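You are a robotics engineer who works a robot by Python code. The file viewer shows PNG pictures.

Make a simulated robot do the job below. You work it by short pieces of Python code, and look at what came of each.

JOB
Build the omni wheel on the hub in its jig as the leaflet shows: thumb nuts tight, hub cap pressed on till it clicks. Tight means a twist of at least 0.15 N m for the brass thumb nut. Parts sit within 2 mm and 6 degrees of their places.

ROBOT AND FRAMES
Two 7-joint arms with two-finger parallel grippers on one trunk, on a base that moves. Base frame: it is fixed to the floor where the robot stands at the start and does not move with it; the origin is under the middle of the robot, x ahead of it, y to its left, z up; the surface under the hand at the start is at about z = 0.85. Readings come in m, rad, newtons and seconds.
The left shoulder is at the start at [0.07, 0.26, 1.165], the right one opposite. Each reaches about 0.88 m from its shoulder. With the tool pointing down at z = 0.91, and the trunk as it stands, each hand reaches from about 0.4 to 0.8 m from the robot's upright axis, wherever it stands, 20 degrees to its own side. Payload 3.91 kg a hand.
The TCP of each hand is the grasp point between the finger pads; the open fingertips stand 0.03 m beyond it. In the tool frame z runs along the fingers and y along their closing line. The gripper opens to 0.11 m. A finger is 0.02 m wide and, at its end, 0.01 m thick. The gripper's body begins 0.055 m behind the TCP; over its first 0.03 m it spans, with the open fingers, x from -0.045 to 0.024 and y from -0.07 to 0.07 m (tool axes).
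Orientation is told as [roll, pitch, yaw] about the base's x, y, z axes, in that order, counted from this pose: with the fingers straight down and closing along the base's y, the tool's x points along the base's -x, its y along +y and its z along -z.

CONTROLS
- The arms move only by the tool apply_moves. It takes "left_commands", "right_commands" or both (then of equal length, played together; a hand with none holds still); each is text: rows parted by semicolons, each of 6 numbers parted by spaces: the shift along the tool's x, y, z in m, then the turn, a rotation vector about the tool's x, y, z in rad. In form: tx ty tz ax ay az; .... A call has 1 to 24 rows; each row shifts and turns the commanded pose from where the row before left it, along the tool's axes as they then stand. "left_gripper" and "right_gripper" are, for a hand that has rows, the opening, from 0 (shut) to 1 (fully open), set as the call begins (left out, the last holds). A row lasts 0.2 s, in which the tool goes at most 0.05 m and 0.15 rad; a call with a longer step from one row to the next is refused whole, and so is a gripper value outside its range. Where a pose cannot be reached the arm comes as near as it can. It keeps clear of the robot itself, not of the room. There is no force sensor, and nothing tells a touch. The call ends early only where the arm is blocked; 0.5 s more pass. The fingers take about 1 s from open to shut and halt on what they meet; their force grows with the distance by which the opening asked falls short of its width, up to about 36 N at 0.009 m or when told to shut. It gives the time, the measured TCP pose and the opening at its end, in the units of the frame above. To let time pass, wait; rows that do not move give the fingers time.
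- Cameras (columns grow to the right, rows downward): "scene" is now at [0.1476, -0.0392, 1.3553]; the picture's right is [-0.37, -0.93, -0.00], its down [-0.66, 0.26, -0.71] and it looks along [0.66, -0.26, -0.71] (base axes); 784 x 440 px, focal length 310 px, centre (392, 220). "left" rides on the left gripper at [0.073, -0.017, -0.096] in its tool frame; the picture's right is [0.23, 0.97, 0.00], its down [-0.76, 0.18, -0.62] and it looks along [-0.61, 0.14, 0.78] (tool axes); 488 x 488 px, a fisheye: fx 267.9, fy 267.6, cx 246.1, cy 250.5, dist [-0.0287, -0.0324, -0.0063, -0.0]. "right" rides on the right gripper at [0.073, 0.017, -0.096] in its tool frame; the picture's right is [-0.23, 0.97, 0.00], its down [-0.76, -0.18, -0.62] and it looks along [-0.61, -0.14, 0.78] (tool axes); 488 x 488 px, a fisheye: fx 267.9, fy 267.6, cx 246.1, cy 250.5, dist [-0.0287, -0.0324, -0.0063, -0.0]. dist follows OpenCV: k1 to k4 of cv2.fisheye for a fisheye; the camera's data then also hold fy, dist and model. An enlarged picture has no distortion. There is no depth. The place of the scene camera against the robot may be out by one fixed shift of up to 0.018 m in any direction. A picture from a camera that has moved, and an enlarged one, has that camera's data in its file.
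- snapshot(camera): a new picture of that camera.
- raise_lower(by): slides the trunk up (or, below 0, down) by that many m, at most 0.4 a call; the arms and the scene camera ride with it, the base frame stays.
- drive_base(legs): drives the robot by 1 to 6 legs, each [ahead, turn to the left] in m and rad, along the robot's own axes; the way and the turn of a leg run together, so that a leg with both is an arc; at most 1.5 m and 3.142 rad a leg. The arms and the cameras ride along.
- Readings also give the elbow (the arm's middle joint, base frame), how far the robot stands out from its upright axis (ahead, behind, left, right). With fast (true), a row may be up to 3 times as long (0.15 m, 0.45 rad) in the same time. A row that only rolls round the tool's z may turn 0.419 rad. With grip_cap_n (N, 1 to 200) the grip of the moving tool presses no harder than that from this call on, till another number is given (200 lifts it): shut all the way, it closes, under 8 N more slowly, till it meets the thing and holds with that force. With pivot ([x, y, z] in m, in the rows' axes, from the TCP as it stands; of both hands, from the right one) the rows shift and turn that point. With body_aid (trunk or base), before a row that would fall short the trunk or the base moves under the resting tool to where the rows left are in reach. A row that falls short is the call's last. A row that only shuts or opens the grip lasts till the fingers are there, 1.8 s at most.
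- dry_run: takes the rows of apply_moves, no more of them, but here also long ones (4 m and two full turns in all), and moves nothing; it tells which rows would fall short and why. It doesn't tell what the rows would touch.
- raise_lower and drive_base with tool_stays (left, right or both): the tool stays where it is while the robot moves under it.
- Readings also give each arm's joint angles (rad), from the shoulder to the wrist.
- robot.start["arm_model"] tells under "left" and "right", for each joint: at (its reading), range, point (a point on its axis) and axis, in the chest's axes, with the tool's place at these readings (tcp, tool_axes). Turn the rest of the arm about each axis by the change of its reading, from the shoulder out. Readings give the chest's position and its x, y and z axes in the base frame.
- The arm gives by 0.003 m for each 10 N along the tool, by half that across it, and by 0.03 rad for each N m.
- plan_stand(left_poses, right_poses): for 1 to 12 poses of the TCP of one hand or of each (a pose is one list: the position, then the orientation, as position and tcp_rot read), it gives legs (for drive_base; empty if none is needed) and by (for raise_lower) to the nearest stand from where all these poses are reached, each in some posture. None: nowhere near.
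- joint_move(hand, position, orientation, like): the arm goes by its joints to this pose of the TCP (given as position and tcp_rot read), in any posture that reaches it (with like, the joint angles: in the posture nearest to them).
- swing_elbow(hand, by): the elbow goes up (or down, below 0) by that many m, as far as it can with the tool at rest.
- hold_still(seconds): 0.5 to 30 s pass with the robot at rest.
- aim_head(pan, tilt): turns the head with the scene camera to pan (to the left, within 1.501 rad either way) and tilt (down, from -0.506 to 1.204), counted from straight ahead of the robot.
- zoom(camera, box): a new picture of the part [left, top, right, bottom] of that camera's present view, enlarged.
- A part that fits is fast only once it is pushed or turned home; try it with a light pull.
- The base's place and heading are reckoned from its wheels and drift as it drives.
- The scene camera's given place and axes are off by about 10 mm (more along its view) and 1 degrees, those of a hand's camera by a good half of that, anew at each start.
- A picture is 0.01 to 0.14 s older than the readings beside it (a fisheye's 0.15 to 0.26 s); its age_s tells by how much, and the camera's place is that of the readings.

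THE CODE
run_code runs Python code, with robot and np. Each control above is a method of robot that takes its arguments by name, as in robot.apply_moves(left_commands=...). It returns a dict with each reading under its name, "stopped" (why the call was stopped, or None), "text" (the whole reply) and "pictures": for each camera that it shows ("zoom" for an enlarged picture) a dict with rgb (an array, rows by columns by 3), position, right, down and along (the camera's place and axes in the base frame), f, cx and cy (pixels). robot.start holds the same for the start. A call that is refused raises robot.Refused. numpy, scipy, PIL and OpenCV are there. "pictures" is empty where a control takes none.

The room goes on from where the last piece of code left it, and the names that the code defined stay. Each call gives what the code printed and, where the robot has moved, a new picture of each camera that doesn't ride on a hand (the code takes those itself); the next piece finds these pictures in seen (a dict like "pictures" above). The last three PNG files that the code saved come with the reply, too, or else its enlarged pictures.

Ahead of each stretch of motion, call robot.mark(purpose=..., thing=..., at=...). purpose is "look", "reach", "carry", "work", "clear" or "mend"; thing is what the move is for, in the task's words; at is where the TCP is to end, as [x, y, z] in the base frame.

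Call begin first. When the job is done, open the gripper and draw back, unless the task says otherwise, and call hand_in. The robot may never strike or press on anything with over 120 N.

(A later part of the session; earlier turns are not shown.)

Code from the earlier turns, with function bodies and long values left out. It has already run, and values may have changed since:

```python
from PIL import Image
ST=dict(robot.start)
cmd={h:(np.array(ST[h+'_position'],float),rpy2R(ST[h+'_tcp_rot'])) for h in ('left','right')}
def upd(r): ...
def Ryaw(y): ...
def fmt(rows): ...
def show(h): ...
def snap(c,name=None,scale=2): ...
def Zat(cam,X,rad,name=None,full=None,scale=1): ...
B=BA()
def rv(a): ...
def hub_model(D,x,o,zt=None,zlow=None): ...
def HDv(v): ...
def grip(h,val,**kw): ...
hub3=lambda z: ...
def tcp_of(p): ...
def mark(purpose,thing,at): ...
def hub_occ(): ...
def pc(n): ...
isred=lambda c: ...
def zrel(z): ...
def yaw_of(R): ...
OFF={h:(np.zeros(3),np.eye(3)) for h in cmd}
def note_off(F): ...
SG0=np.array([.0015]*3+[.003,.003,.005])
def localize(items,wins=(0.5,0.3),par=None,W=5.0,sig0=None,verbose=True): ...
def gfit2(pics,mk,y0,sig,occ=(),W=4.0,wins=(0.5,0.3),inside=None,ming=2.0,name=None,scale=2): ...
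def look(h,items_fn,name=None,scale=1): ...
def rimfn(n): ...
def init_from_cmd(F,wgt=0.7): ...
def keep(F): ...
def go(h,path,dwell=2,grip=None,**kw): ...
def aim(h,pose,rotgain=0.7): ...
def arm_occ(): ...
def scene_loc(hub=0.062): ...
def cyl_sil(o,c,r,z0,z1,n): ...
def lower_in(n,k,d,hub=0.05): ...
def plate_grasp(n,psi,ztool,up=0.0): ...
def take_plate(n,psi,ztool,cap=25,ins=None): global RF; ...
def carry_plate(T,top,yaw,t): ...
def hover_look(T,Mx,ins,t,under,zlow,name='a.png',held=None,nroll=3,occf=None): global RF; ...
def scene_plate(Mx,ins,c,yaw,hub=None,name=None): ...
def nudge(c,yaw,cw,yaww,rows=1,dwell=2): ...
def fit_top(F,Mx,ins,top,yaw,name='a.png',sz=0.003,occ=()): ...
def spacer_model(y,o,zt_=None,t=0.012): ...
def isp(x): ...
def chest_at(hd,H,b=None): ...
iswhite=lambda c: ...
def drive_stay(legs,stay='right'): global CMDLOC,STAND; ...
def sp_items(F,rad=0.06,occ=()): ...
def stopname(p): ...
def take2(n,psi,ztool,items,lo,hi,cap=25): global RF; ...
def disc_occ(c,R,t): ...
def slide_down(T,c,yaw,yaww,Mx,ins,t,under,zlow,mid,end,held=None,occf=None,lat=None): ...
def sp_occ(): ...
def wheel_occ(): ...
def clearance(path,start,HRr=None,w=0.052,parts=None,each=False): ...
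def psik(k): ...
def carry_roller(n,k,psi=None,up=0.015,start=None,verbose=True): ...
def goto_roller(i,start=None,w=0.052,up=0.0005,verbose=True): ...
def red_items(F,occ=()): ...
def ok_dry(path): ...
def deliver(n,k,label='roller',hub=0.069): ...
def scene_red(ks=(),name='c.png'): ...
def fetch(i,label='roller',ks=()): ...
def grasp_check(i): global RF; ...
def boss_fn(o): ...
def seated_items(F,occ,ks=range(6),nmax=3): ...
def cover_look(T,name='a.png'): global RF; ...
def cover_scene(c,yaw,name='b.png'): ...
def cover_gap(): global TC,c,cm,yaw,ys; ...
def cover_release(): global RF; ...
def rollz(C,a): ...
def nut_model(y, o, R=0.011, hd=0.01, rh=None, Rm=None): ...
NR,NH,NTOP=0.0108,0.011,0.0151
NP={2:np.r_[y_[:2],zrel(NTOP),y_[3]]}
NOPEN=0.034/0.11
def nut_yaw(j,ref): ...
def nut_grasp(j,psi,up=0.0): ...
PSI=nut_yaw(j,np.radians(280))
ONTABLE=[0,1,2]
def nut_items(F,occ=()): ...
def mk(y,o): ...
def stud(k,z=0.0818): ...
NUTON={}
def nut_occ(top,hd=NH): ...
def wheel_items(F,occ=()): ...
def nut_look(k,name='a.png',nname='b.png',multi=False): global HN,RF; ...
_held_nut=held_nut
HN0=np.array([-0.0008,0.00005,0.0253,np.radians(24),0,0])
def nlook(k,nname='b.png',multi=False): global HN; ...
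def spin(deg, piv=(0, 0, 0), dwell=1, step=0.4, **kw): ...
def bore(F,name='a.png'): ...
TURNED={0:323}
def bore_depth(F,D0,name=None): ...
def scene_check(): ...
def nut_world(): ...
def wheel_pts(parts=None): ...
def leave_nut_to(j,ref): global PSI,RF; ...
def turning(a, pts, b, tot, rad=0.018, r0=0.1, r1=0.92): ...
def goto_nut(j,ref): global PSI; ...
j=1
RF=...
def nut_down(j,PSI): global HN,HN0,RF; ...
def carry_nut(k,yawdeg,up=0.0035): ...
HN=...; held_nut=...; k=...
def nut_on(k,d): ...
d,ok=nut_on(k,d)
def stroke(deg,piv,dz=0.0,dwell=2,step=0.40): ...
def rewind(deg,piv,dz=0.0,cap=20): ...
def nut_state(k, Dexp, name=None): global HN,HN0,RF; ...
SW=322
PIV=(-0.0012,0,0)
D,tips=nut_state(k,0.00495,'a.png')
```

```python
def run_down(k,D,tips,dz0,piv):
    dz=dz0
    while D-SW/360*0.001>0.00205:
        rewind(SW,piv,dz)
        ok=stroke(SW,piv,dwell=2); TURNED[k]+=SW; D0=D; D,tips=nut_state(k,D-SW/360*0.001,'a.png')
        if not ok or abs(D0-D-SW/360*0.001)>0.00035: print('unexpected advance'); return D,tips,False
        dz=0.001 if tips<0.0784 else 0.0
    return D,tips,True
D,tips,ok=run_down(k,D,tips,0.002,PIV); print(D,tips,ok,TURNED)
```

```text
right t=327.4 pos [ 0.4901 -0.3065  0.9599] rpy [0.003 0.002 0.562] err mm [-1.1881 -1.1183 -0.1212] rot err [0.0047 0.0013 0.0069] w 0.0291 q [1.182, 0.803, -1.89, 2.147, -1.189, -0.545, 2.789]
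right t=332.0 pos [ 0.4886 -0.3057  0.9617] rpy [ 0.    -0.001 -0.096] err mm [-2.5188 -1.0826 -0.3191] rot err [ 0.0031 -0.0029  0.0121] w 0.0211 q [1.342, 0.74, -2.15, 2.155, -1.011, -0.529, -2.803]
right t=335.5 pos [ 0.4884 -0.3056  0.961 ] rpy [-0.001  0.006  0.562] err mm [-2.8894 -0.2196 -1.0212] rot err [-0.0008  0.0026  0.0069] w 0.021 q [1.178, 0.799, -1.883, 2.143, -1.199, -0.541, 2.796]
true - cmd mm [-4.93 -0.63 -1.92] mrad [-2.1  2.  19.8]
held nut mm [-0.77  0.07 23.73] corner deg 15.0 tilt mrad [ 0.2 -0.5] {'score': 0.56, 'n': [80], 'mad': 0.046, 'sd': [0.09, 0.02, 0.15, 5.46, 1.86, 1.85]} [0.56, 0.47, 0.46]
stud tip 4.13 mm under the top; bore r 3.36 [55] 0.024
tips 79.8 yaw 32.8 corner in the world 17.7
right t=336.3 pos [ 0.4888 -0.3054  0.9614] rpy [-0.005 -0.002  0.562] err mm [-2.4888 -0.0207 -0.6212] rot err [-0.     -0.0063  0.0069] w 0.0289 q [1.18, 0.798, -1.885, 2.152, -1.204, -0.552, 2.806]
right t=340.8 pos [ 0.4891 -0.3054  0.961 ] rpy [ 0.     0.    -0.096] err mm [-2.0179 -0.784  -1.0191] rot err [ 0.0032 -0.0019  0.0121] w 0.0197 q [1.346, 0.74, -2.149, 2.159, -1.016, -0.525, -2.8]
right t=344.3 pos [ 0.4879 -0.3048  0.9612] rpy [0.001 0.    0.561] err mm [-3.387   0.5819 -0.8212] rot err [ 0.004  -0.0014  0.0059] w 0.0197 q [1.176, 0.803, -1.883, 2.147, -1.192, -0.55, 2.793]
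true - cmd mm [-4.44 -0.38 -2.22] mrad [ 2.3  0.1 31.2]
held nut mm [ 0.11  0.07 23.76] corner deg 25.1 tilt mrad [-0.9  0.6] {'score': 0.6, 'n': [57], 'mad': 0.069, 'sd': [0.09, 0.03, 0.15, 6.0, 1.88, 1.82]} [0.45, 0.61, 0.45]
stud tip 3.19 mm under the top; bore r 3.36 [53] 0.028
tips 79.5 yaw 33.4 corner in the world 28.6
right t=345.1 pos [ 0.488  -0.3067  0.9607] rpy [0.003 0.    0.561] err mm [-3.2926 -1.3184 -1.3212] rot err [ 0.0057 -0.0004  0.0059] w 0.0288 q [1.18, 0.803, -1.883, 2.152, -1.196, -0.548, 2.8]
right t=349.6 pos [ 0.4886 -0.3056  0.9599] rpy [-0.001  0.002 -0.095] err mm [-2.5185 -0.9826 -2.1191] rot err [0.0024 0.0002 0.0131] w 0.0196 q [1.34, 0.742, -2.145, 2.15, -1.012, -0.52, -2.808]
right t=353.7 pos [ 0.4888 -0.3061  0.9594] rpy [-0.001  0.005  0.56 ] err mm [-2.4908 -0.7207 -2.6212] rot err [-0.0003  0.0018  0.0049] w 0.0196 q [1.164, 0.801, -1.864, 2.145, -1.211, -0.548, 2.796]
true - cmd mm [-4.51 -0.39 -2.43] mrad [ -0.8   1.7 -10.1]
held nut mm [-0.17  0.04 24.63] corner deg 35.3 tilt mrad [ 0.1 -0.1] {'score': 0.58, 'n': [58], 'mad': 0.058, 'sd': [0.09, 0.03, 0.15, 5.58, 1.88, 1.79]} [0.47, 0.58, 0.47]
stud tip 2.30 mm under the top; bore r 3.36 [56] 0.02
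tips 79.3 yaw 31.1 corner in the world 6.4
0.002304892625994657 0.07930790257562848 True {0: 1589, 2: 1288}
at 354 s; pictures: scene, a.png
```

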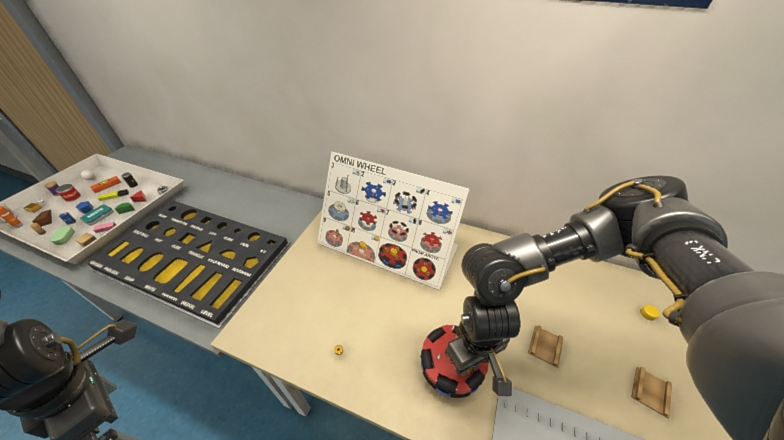

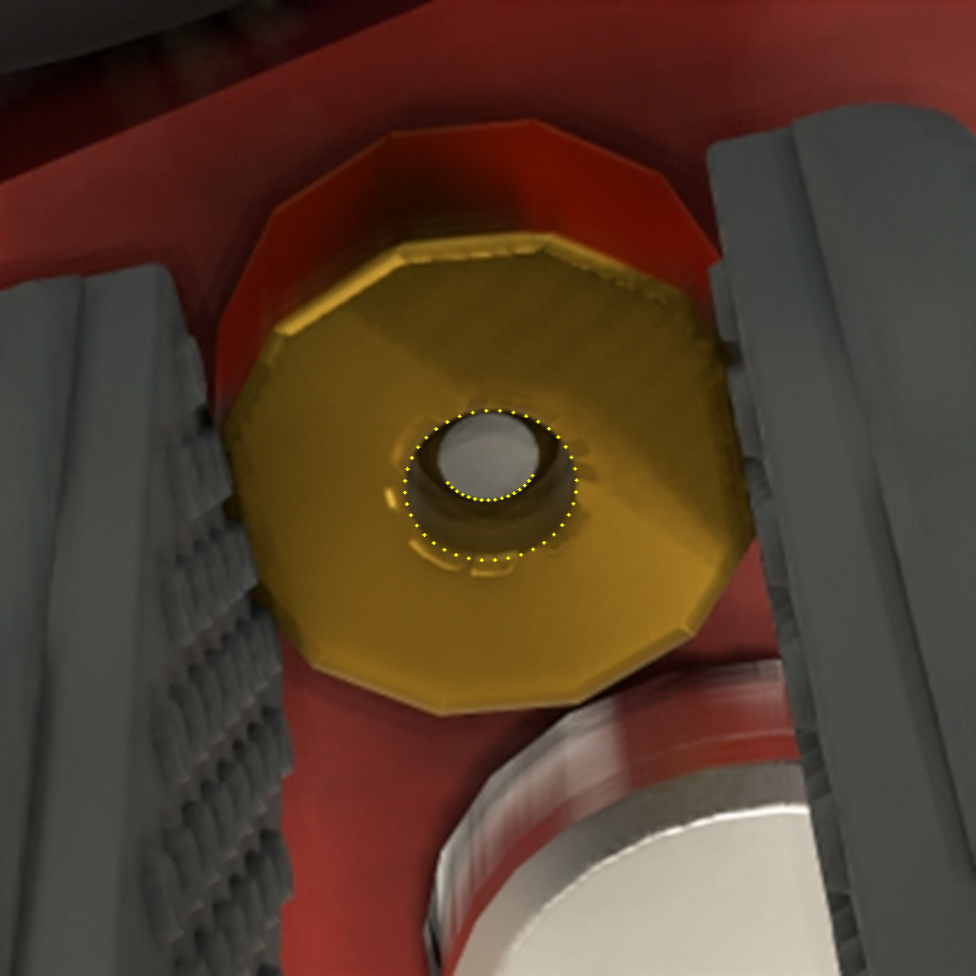

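```python
def tighten(deg,piv,slow=75):
    a=np.radians(deg); s=np.radians(slow); n=int(np.ceil((a-s)/0.40+0.6)); w=np.ones(n); w[0]=0.55; w[-1]=0.8; m=int(np.ceil(s/0.19)); piv=np.array(piv,float)
    rows=([[0,0,0,0,0,(a-s)*x/w.sum()] for x in w] if a>s+1e-6 else [])+[[0,0,0,0,0,s/m]]*m+[[0]*6]*3
    r=robot.apply_moves(right_commands=fmt(np.array(rows)),pivot=[float(x) for x in piv]); upd(r); p,C=cmd['right']; Q=C@rv(np.array([0,0,a])); cmd['right']=(p+C@piv-Q@piv,Q)
    if r['stopped'] or 'short' in r['text']: print(r['text'])
    show('right')
rewind(315,PIV,0.0,cap=36); D,tips=nut_state(k,D,'a.png')
tighten(240,PIV); TURNED[k]+=240; D,tips=nut_state(k,0.0018,'b.png'); yh,yc=scene_check()
```

```text
right t=355.3 pos [ 0.4879 -0.3059  0.9612] rpy [-0.001  0.005  0.56 ] err mm [-3.3902 -0.5181 -0.8212] rot err [-0.0003  0.0018  0.0049] w 0.0288 q [1.166, 0.801, -1.862, 2.147, -1.215, -0.545, 2.8]
right t=359.4 pos [ 0.4879 -0.3046  0.9614] rpy [-0.002 -0.004 -0.219] err mm [-3.2406 -0.1248 -0.6186] rot err [ 0.0003 -0.0054  0.0113] w 0.0195 q [1.328, 0.737, -2.128, 2.154, -1.035, -0.531, -2.67]
true - cmd mm [-5.6  -1.01 -2.33] mrad [ 0.3 -2.4 -0.7]
held nut mm [-1.15  0.12 25.09] corner deg 25.5 tilt mrad [-0.1 -1.2] {'score': 0.52, 'n': [54], 'mad': 0.045, 'sd': [0.1, 0.03, 0.17, 6.3, 1.92, 1.84]} [0.4, 0.5, 0.52]
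stud tip 2.19 mm under the top; bore r 3.34 [56] 0.018
tips 79.4 yaw 346.6 corner in the world 12.0
right t=363.1 pos [ 0.4904 -0.3063  0.9602] rpy [ 0.    -0.001  1.874] err mm [-2.2566 -0.4051 -1.8202] rot err [ 0.0041 -0.0016  0.0099] w 0.0194 q [1.216, 0.792, -1.946, 2.147, -1.15, -0.543, 1.482]
true - cmd mm [-5.43 -0.25 -1.89] mrad [ 3.4 -1.2  5.5]
held nut mm [-0.35  0.07 25.64] corner deg 36.3 tilt mrad [-1.5  0.9] {'score': 0.54, 'n': [58], 'mad': 0.049, 'sd': [0.09, 0.03, 0.15, 5.91, 1.89, 1.84]} [0.41, 0.54, 0.46]
stud tip 1.77 mm under the top; bore r 3.36 [51] 0.018
tips 79.8 yaw 107.0 corner in the world 23.2
hub moved [0.53 0.29 5.15] [45]
cover moved [0.61 0.36 4.28] [93]
at 363 s; pictures: scene, a.png, b.png
```

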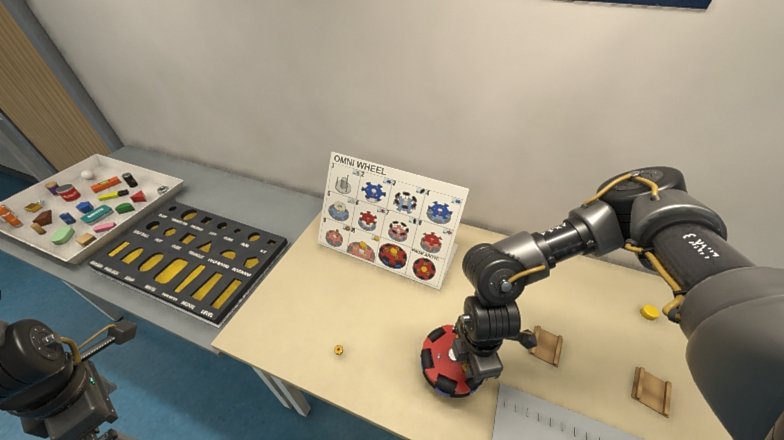

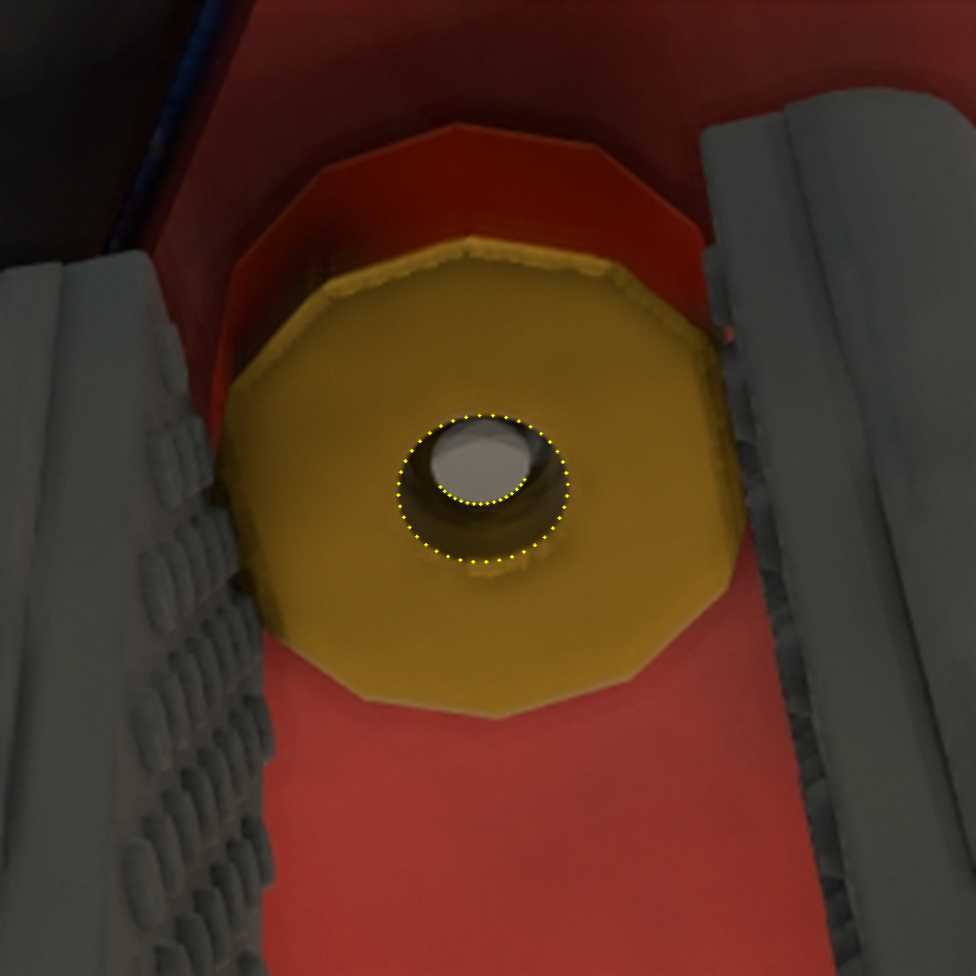

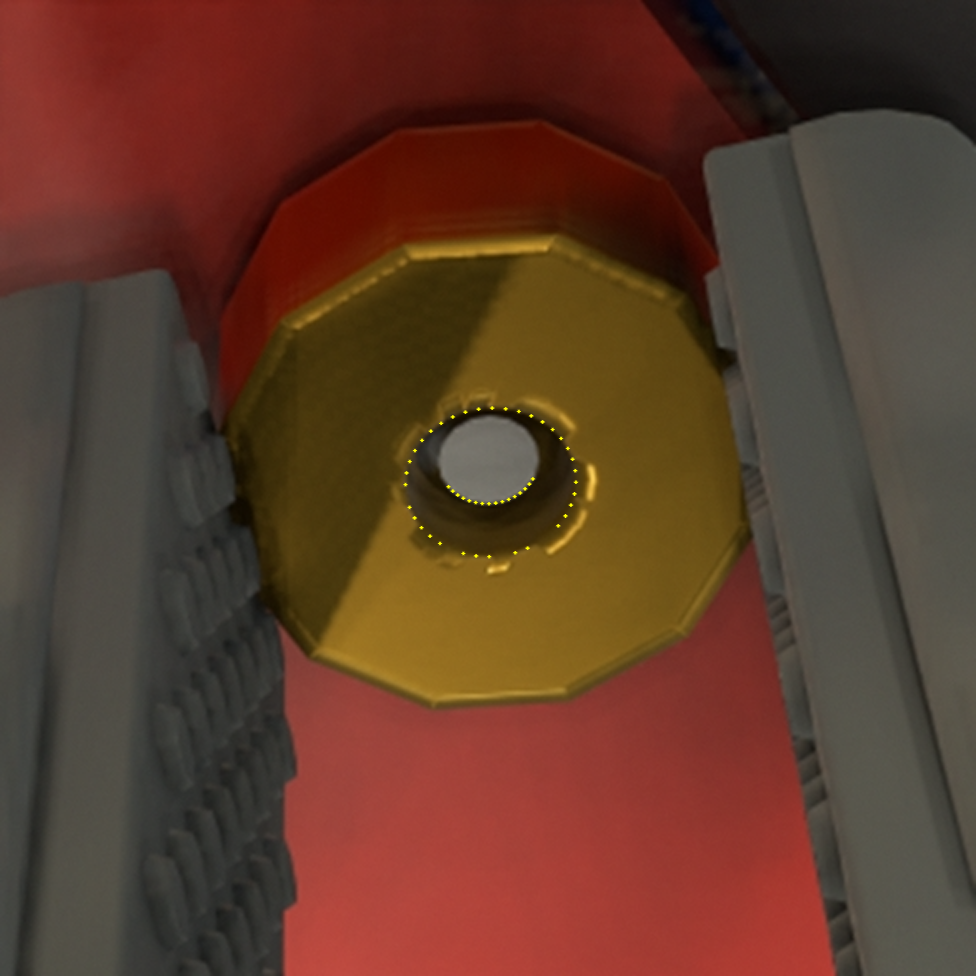

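```python
spin(16,PIV,dwell=3,step=0.1); TURNED[k]+=16; D,tips=nut_state(k,0.0018,'b.png'); yh,yc=scene_check()
```

```text
right t=365.2 pos [ 0.4892 -0.306   0.9596] rpy [-0.001  0.001  1.598] err mm [-3.1255 -0.0514 -2.421 ] rot err [ 0.0022 -0.0029  0.0132] w 0.0203 q [1.203, 0.798, -1.925, 2.149, -1.168, -0.546, 1.759]
true - cmd mm [-5.5  -0.98 -1.65] mrad [ 0.9 -3.5 13.7]
held nut mm [-1.54  0.23 27.13] corner deg 47.9 tilt mrad [0.6 0.5] {'score': 0.44, 'n': [52], 'mad': 0.101, 'sd': [0.13, 0.03, 0.21, 7.25, 1.94, 1.92]} [0.36, 0.44, 0.43]
stud tip 1.75 mm under the top; bore r 3.39 [54] 0.016
tips 80.1 yaw 91.4 corner in the world 19.4
hub moved [ 0.17  0.14 -5.12] [43]
cover moved [0.43 0.22 1.22] [102]
at 365 s; pictures: scene, b.png
```

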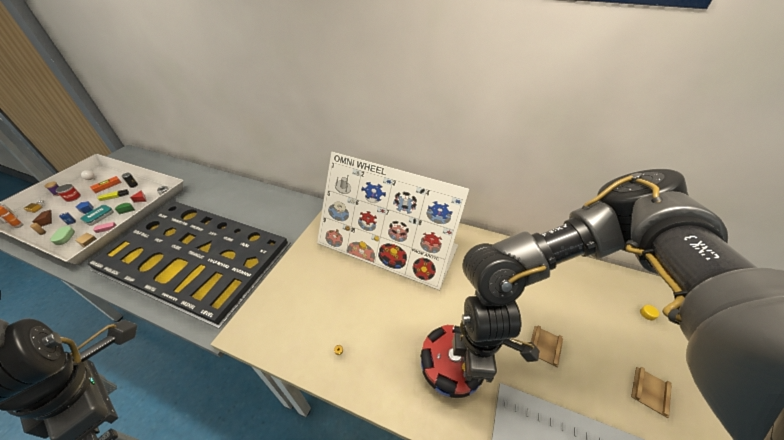

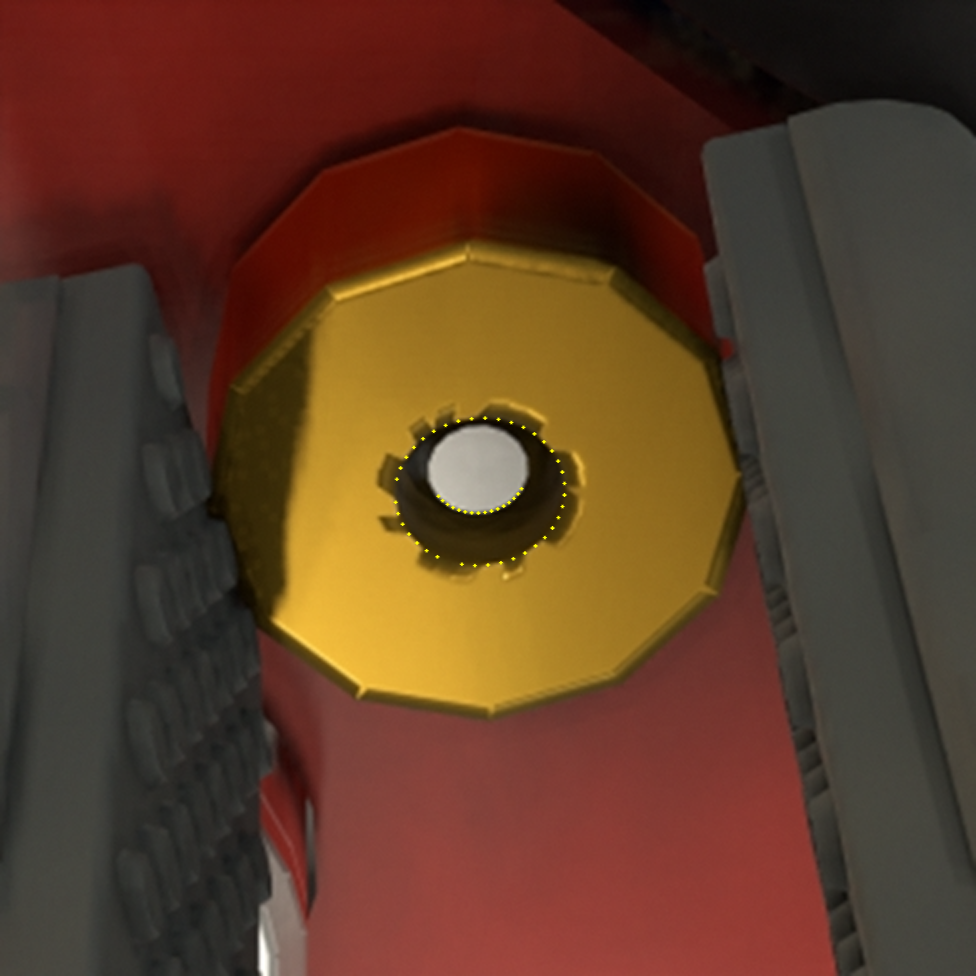

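```python
NUTON[2]=stud(2,0.0838)
j=0; path=goto_nut(j,222)
if len(path)<=22 and ok_dry(path):
    mark('clear','brass thumb nut',cmd['right'][0]+[0,0,0.02]); grip('right',NOPEN)
    mark('reach','brass thumb nut',nut_grasp(j,PSI)[0]); go('right',path,2)
    RF,ob=look('right',nut_items,'a.png',1); keep(RF); tp,tR=tcp_of(RF); print('nut in tool',(NP[j][:3]-tp)@tR*1000)
    SF=snap('scene'); ao=arm_occ(); no=sum([nut_occ(t) for t in NUTON.values()],[]); pw=Zat('scene',pc('wrc'),0.085,'b.png',full=SF,scale=2)
    Image.fromarray(RF['rgb']).save('c.png')
```

```text
20 225.10750741846707 [0.9, 10.2, 18.6, 22.7, 24.7, 24.9, 26.2, 29.9, 33.1, 46.0, 67.2, 92.5, 119.2, 143.3, 161.2, 167.4, 167.1, 167.7, 169.7, 170.6]
right t=366.7 pos [ 0.4904 -0.3057  0.9617] rpy [0.002 0.    1.588] err mm [-1.9246  0.245  -0.321 ] rot err [0.0031 0.0001 0.0032] w 0.0344 q [1.204, 0.798, -1.923, 2.149, -1.169, -0.543, 1.768]
right t=371.1 pos [ 0.5228 -0.0072  0.9021] rpy [ 0.003  0.    -2.348] err mm [-5.3547  1.3005 -0.2425] rot err [-0.0011 -0.0024  0.0049] w 0.0344 q [1.299, -0.054, -2.157, 1.15, -0.948, -0.035, -0.586]
search score 0.43; localize n_right_371.1 [-3.61 -2.06  1.46 -1.15  1.24  0.53] sd [0.13 0.12 0.17 2.58 2.62 3.84] n [77] mad mm [0.09]
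true - cmd mm [-8.97 -0.75  1.22] mrad [-2.3 -1.2  5.5]
nut in tool [ 1.2754  1.5178 38.1774]
at 371 s; pictures: scene, a.png, b.png, c.png
```

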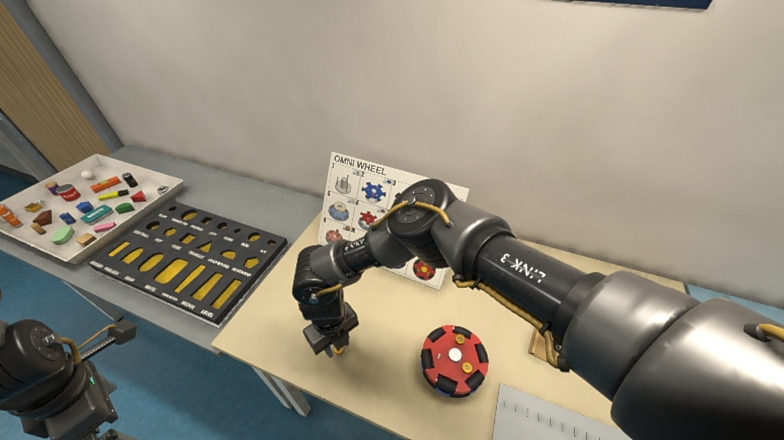

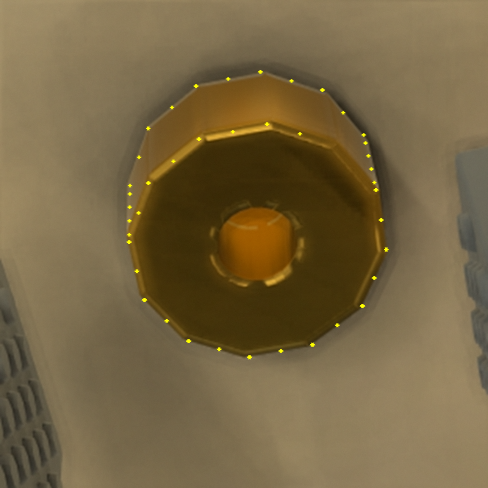

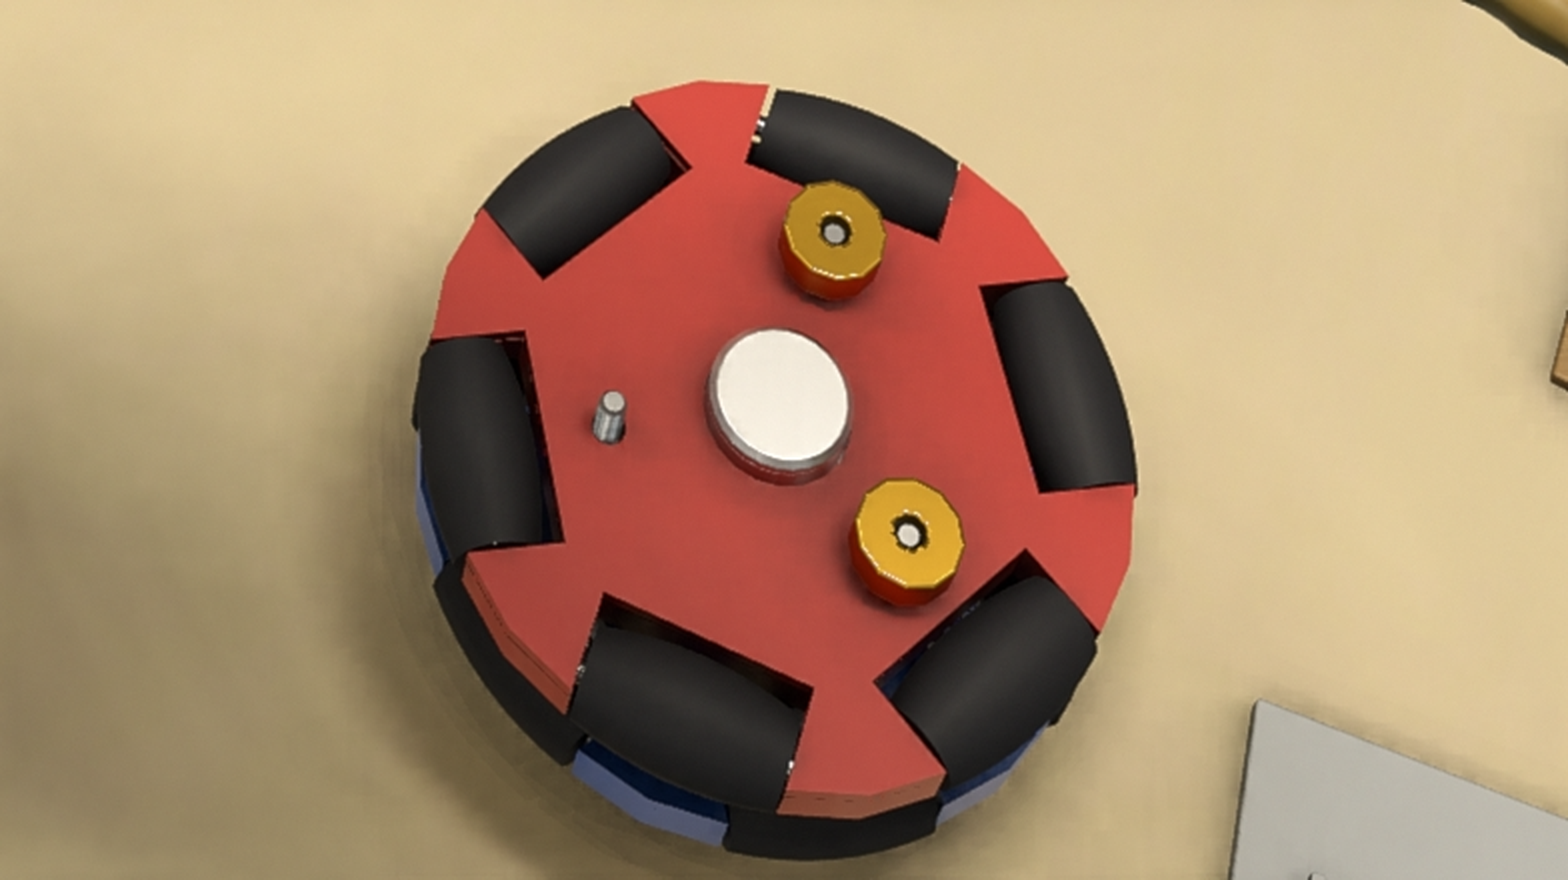

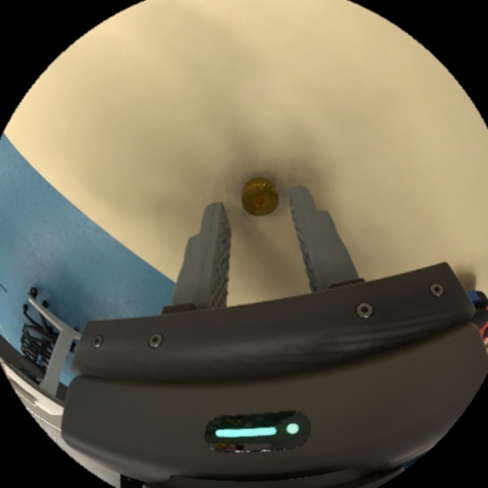

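```python
ph=Zat('scene',hub3(zrel(0.078)),0.045,full=SF)
localize([(pw,rimfn('wrc'),isred,ao+wheel_occ()+no)],sig0=[.002,.002,.001,.002,.002,.005])
yh,q=gfit2([ph],lambda y,o:hub_model(HDv(B.v),y,o,None,0.0745),B.v['hub'].copy(),[.0005,.0005,.01],occ=hub_occ()+no); print('hub against the cover moved',np.round((yh-B.v['hub'])*1000,2),q)
B.v['hub'][:]=yh
NZ=0.0240
ok=nut_down(j,PSI); print(ok)
if ok:
    k=1; path=carry_nut(k,358); print(len(path),[float(x) for x in clearance(path,cmd['right'],None,0.021,each=True)][-8:])
    if ok_dry(path):
        mark('carry','brass thumb nut',stud(k,0.0696)+[0,0,NTOP+HN[2]]); go('right',path,3)
        HN=HN0.copy(); d=nut_look(k,'a.png','b.png',multi=True)
```

```text
search score 1.03; localize n_scene_371.1 [-0.35 -3.47 -1.06 -1.15 -1.19 -4.93] sd [0.83 1.01 0.6  1.32 1.22 0.79] n [199] mad mm [0.13]
hub against the cover moved [ 0.02 -0.02  0.05] {'score': 0.85, 'n': [72], 'mad': 0.083, 'sd': [0.03, 0.02, 1.34]}
right t=372.1 pos [ 0.5251 -0.0093  0.8887] rpy [ 0.003  0.    -2.348] err mm [-5.071  -0.5219  0.5324] rot err [-0.0011 -0.0024  0.0049] w 0.0344 q [1.262, -0.054, -2.136, 1.096, -0.953, -0.045, -0.637]
search score 0.45; localize n_right_372.1 [-1.1   0.45  1.31 -1.01  1.78  0.15] sd [0.1  0.1  0.17 2.62 2.58 4.07] n [80] mad mm [0.13]
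true - cmd mm [-6.17 -0.07  1.84] mrad [-2.1 -0.7  5.1]
nut in tool [-2.4046 -1.5702 24.6285]
right t=372.7 pos [ 0.5246 -0.0105  0.8888] rpy [ 0.003  0.    -2.35 ] err mm [-3.3356 -1.1749  1.1344] rot err [-0.0011 -0.0024  0.0029] w 0.0344 q [1.262, -0.052, -2.136, 1.103, -0.953, -0.051, -0.632]
search score 0.48; localize n_right_372.7 [-2.84 -0.31 -1.04  0.12 -0.57 -0.29] sd [0.1  0.09 0.16 2.56 2.62 3.85] n [77] mad mm [0.09]
true - cmd mm [-6.18 -1.48  0.09] mrad [-1.  -3.   2.6]
nut in tool [ 0.504  -1.3657 22.3713]
right t=373.8 pos [ 0.5241 -0.0101  0.8885] rpy [ 0.005  0.    -2.35 ] err mm [-3.8344 -0.7734  0.8344] rot err [-0.0025 -0.0039  0.0029] w 0.021 q [1.26, -0.054, -2.136, 1.101, -0.955, -0.051, -0.632]
held nut mm [ 0.67  0.14 21.76] corner deg 13.6 tilt mrad [ 0.3 -0.2] {'score': 0.61, 'n': [70], 'mad': 0.068, 'sd': [0.1, 0.03, 0.15, 5.93, 1.9, 1.86]} [0.61, 0.36, 0.41]
True
19 [51.0, 37.1, 32.2, 27.4, 24.5, 23.8, 20.3, 13.0]
right t=378.3 pos [ 0.5091 -0.2483  0.9716] rpy [ 0.004  0.002 -0.035] err mm [-3.8397 -1.8145 -1.5396] rot err [0.0054 0.001  0.002 ] w 0.021 q [1.466, 0.564, -2.234, 2.056, -0.942, -0.394, -2.786]
held nut mm [ 1.01  0.2  21.26] corner deg 13.5 tilt mrad [-0.5 -1. ] {'score': 0.57, 'n': [62], 'mad': 0.053, 'sd': [0.1, 0.03, 0.16, 6.15, 1.89, 1.84]} [0.57, 0.39, 0.42]
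search score 0.88; localize n_right_378.3 [-1.08 -0.   -0.25 -3.34  0.02 -4.18] sd [0.09 0.08 0.13 1.48 1.43 0.88] n [151, 32, 19] mad mm [0.13, 0.09, 0.07]
true - cmd mm [-4.92 -1.82 -1.79] mrad [ 2.1  1.1 -2.2]
nut foot - seat mm [-0.24 -1.29 15.11] axis [ 0.9 -0.2] tips 91.1 yaw 357.6
at 378 s; pictures: scene, c.png, b.png, a.png
```

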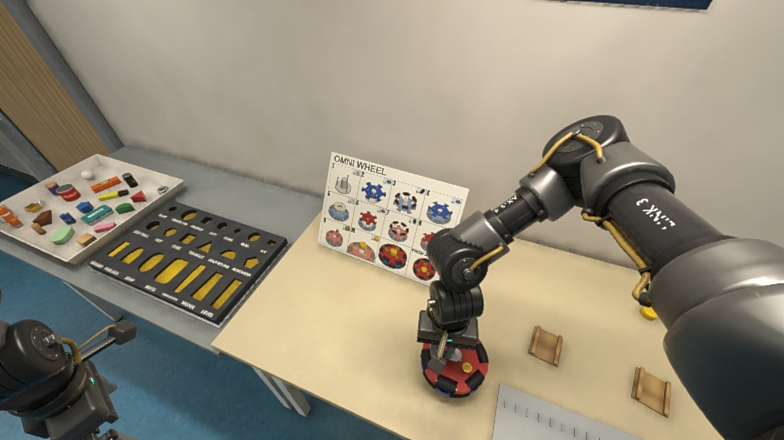

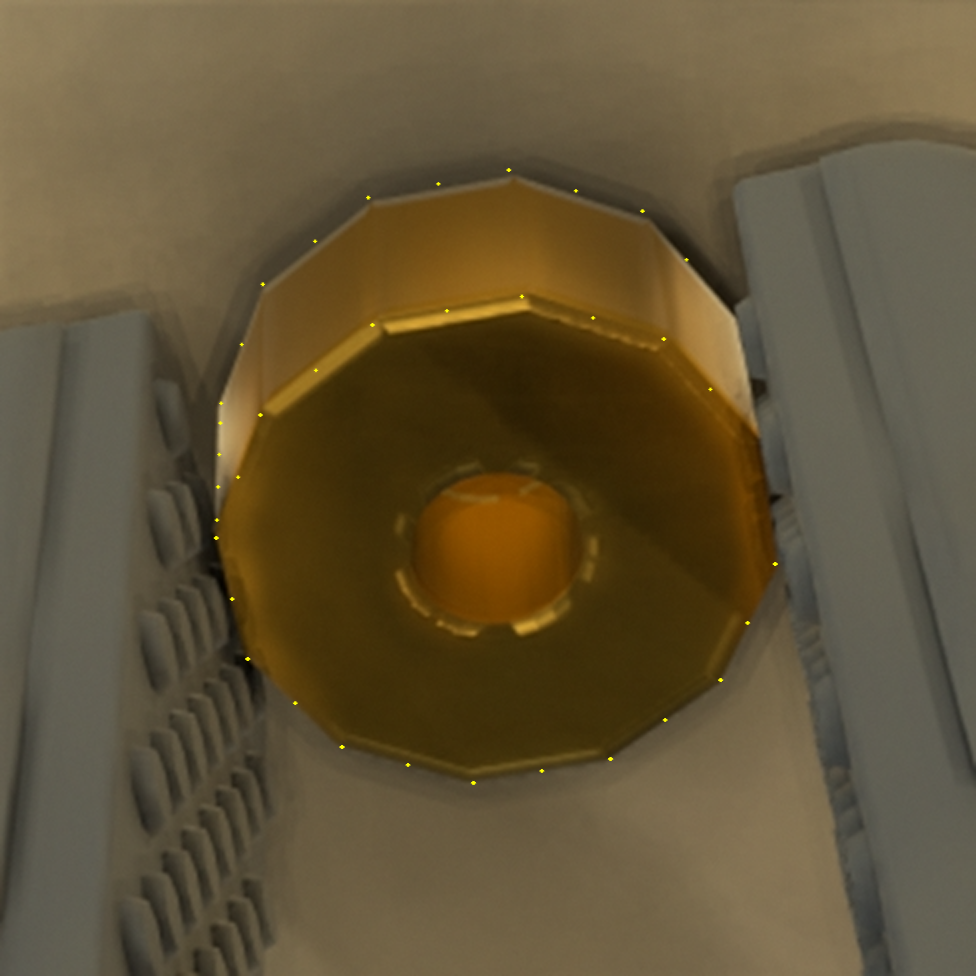

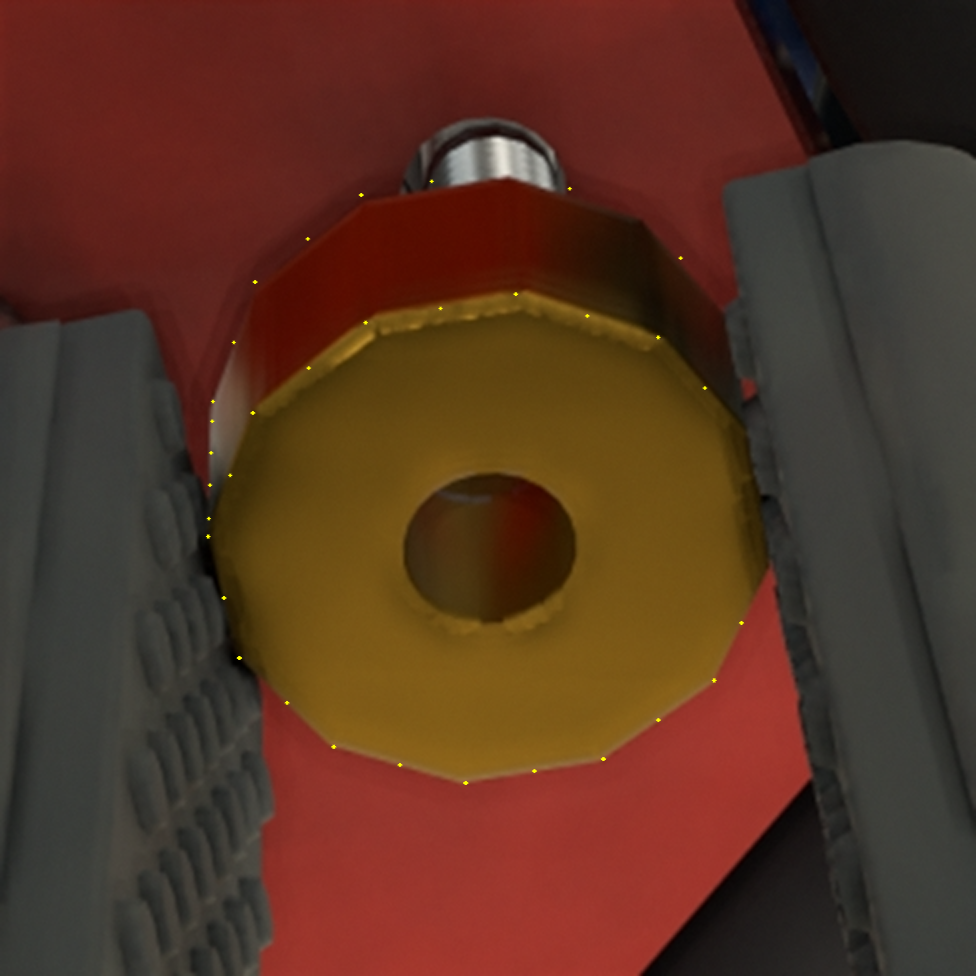

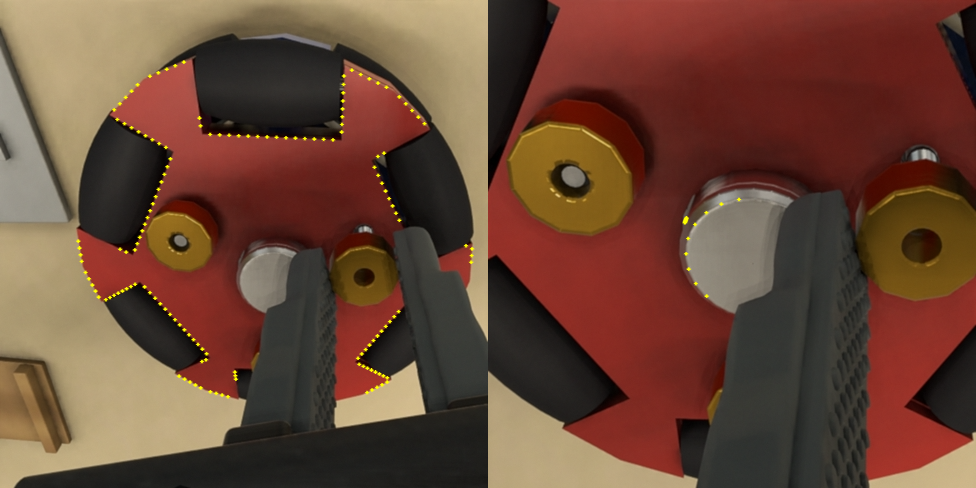

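```python
def held_nut(F,Y0,name=None,sig=(.001,.0004,.0002,.06,.002,.002),occ=(),multi=True):
    Y0=np.array(Y0,float); Y0[4:]=0; return _held_nut(F,Y0,name,sig,occ,multi)
HN0=np.array([0.0004,0.0001,0.0222,np.radians(13.5),0,0]); d=nlook(k,None)
d,ok=nut_on(k,d); print(ok)
if 0.0024<d[2]<0.0048:
    PIV=(-0.0005,0,0); mark('work','brass thumb nut',cmd['right'][0])
    stroke(SW,PIV,dz=0.0022,dwell=3); TURNED[k]=SW; D,tips=nut_state(k,0.00495,'a.png')
    print('cmd level of the tips',(cmd['right'][0][2]-0.03-zrel(0))*1000)
```

```text
held nut mm [ 0.24  0.13 22.29] corner deg 12.9 tilt mrad [-0.4 -0.1] {'score': 0.49, 'n': [69], 'mad': 0.057, 'sd': [0.07, 0.02, 0.12, 5.75, 1.9, 1.84]} [0.5]
search score 0.90; localize n_right_378.3 [-1.06  0.02 -0.28 -3.55  0.13 -3.85] sd [0.09 0.08 0.13 1.46 1.4  0.87] n [150, 31, 20] mad mm [0.13, 0.08, 0.06]
true - cmd mm [-4.9  -1.8  -1.82] mrad [ 1.9  1.2 -1.8]
nut foot - seat mm [ 0.52 -1.38 14.05] axis [ 1.9 -0.1] tips 91.0 yaw 357.6
right t=379.5 pos [ 0.5093 -0.2463  0.9648] rpy [ 0.004  0.002 -0.035] err mm [-3.1122 -1.198  -1.7906] rot err [0.0054 0.001  0.002 ] w 0.021 q [1.449, 0.559, -2.236, 2.033, -0.932, -0.398, -2.8]
held nut mm [ 0.3   0.13 22.22] corner deg 13.1 tilt mrad [-0.3 -0.7] {'score': 0.51, 'n': [69], 'mad': 0.049, 'sd': [0.07, 0.02, 0.12, 5.76, 1.9, 1.85]} [0.51]
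search score 0.91; localize n_right_379.5 [-1.5  -0.17 -0.52 -4.13  1.87 -3.38] sd [0.09 0.07 0.14 1.49 1.47 0.89] n [141, 38, 20] mad mm [0.13, 0.13, 0.07]
true - cmd mm [-4.61 -1.36 -2.31] mrad [ 1.3  2.9 -1.4]
nut foot - seat mm [0.17 0.42 7.07] axis [3.  0.4] tips 84.0 yaw 357.6
right t=380.4 pos [ 0.5085 -0.2463  0.9592] rpy [ 0.002 -0.001 -0.033] err mm [-3.827  -0.9848  1.0928] rot err [ 0.0033 -0.0019  0.004 ] w 0.0211 q [1.435, 0.555, -2.236, 2.021, -0.925, -0.405, -2.808]
held nut mm [ 0.11 -0.11 22.01] corner deg 12.1 tilt mrad [-0.2 -0.9] {'score': 0.48, 'n': [78], 'mad': 0.092, 'sd': [0.07, 0.02, 0.13, 6.11, 1.87, 1.85]} [0.49]
search score 0.87; localize n_right_380.4 [-1.17 -0.31  0.89 -2.61  1.26 -4.93] sd [0.09 0.06 0.14 1.47 1.55 0.91] n [136, 38, 20] mad mm [0.13, 0.15, 0.07]
true - cmd mm [-4.99 -1.29  1.98] mrad [ 0.7 -0.6 -0.9]
nut foot - seat mm [0.03 0.02 3.09] axis [-0.7  0.9] tips 79.8 yaw 357.7
True
right t=384.5 pos [ 0.5079 -0.2462  0.9591] rpy [ 0.    -0.002  0.628] err mm [-4.522  -0.5742 -1.2076] rot err [ 0.0025 -0.0024  0.0018] w 0.021 q [1.173, 0.661, -1.789, 2.004, -1.269, -0.476, 2.745]
true - cmd mm [-5.01 -0.99 -2.3 ] mrad [ 1.1 -1.2  1.9]
held nut mm [ 0.54  0.11 20.11] corner deg 12.3 tilt mrad [-0.3  0.6] {'score': 0.54, 'n': [70], 'mad': 0.069, 'sd': [0.08, 0.03, 0.14, 5.8, 1.9, 1.83]} [0.54, 0.44, 0.4]
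stud tip 5.03 mm under the top; bore r 3.34 [55] 0.027
tips 77.7 yaw 35.8 corner in the world 18.1
cmd level of the tips 80.02294482003325
at 385 s; pictures: scene, b.png, a.png
```

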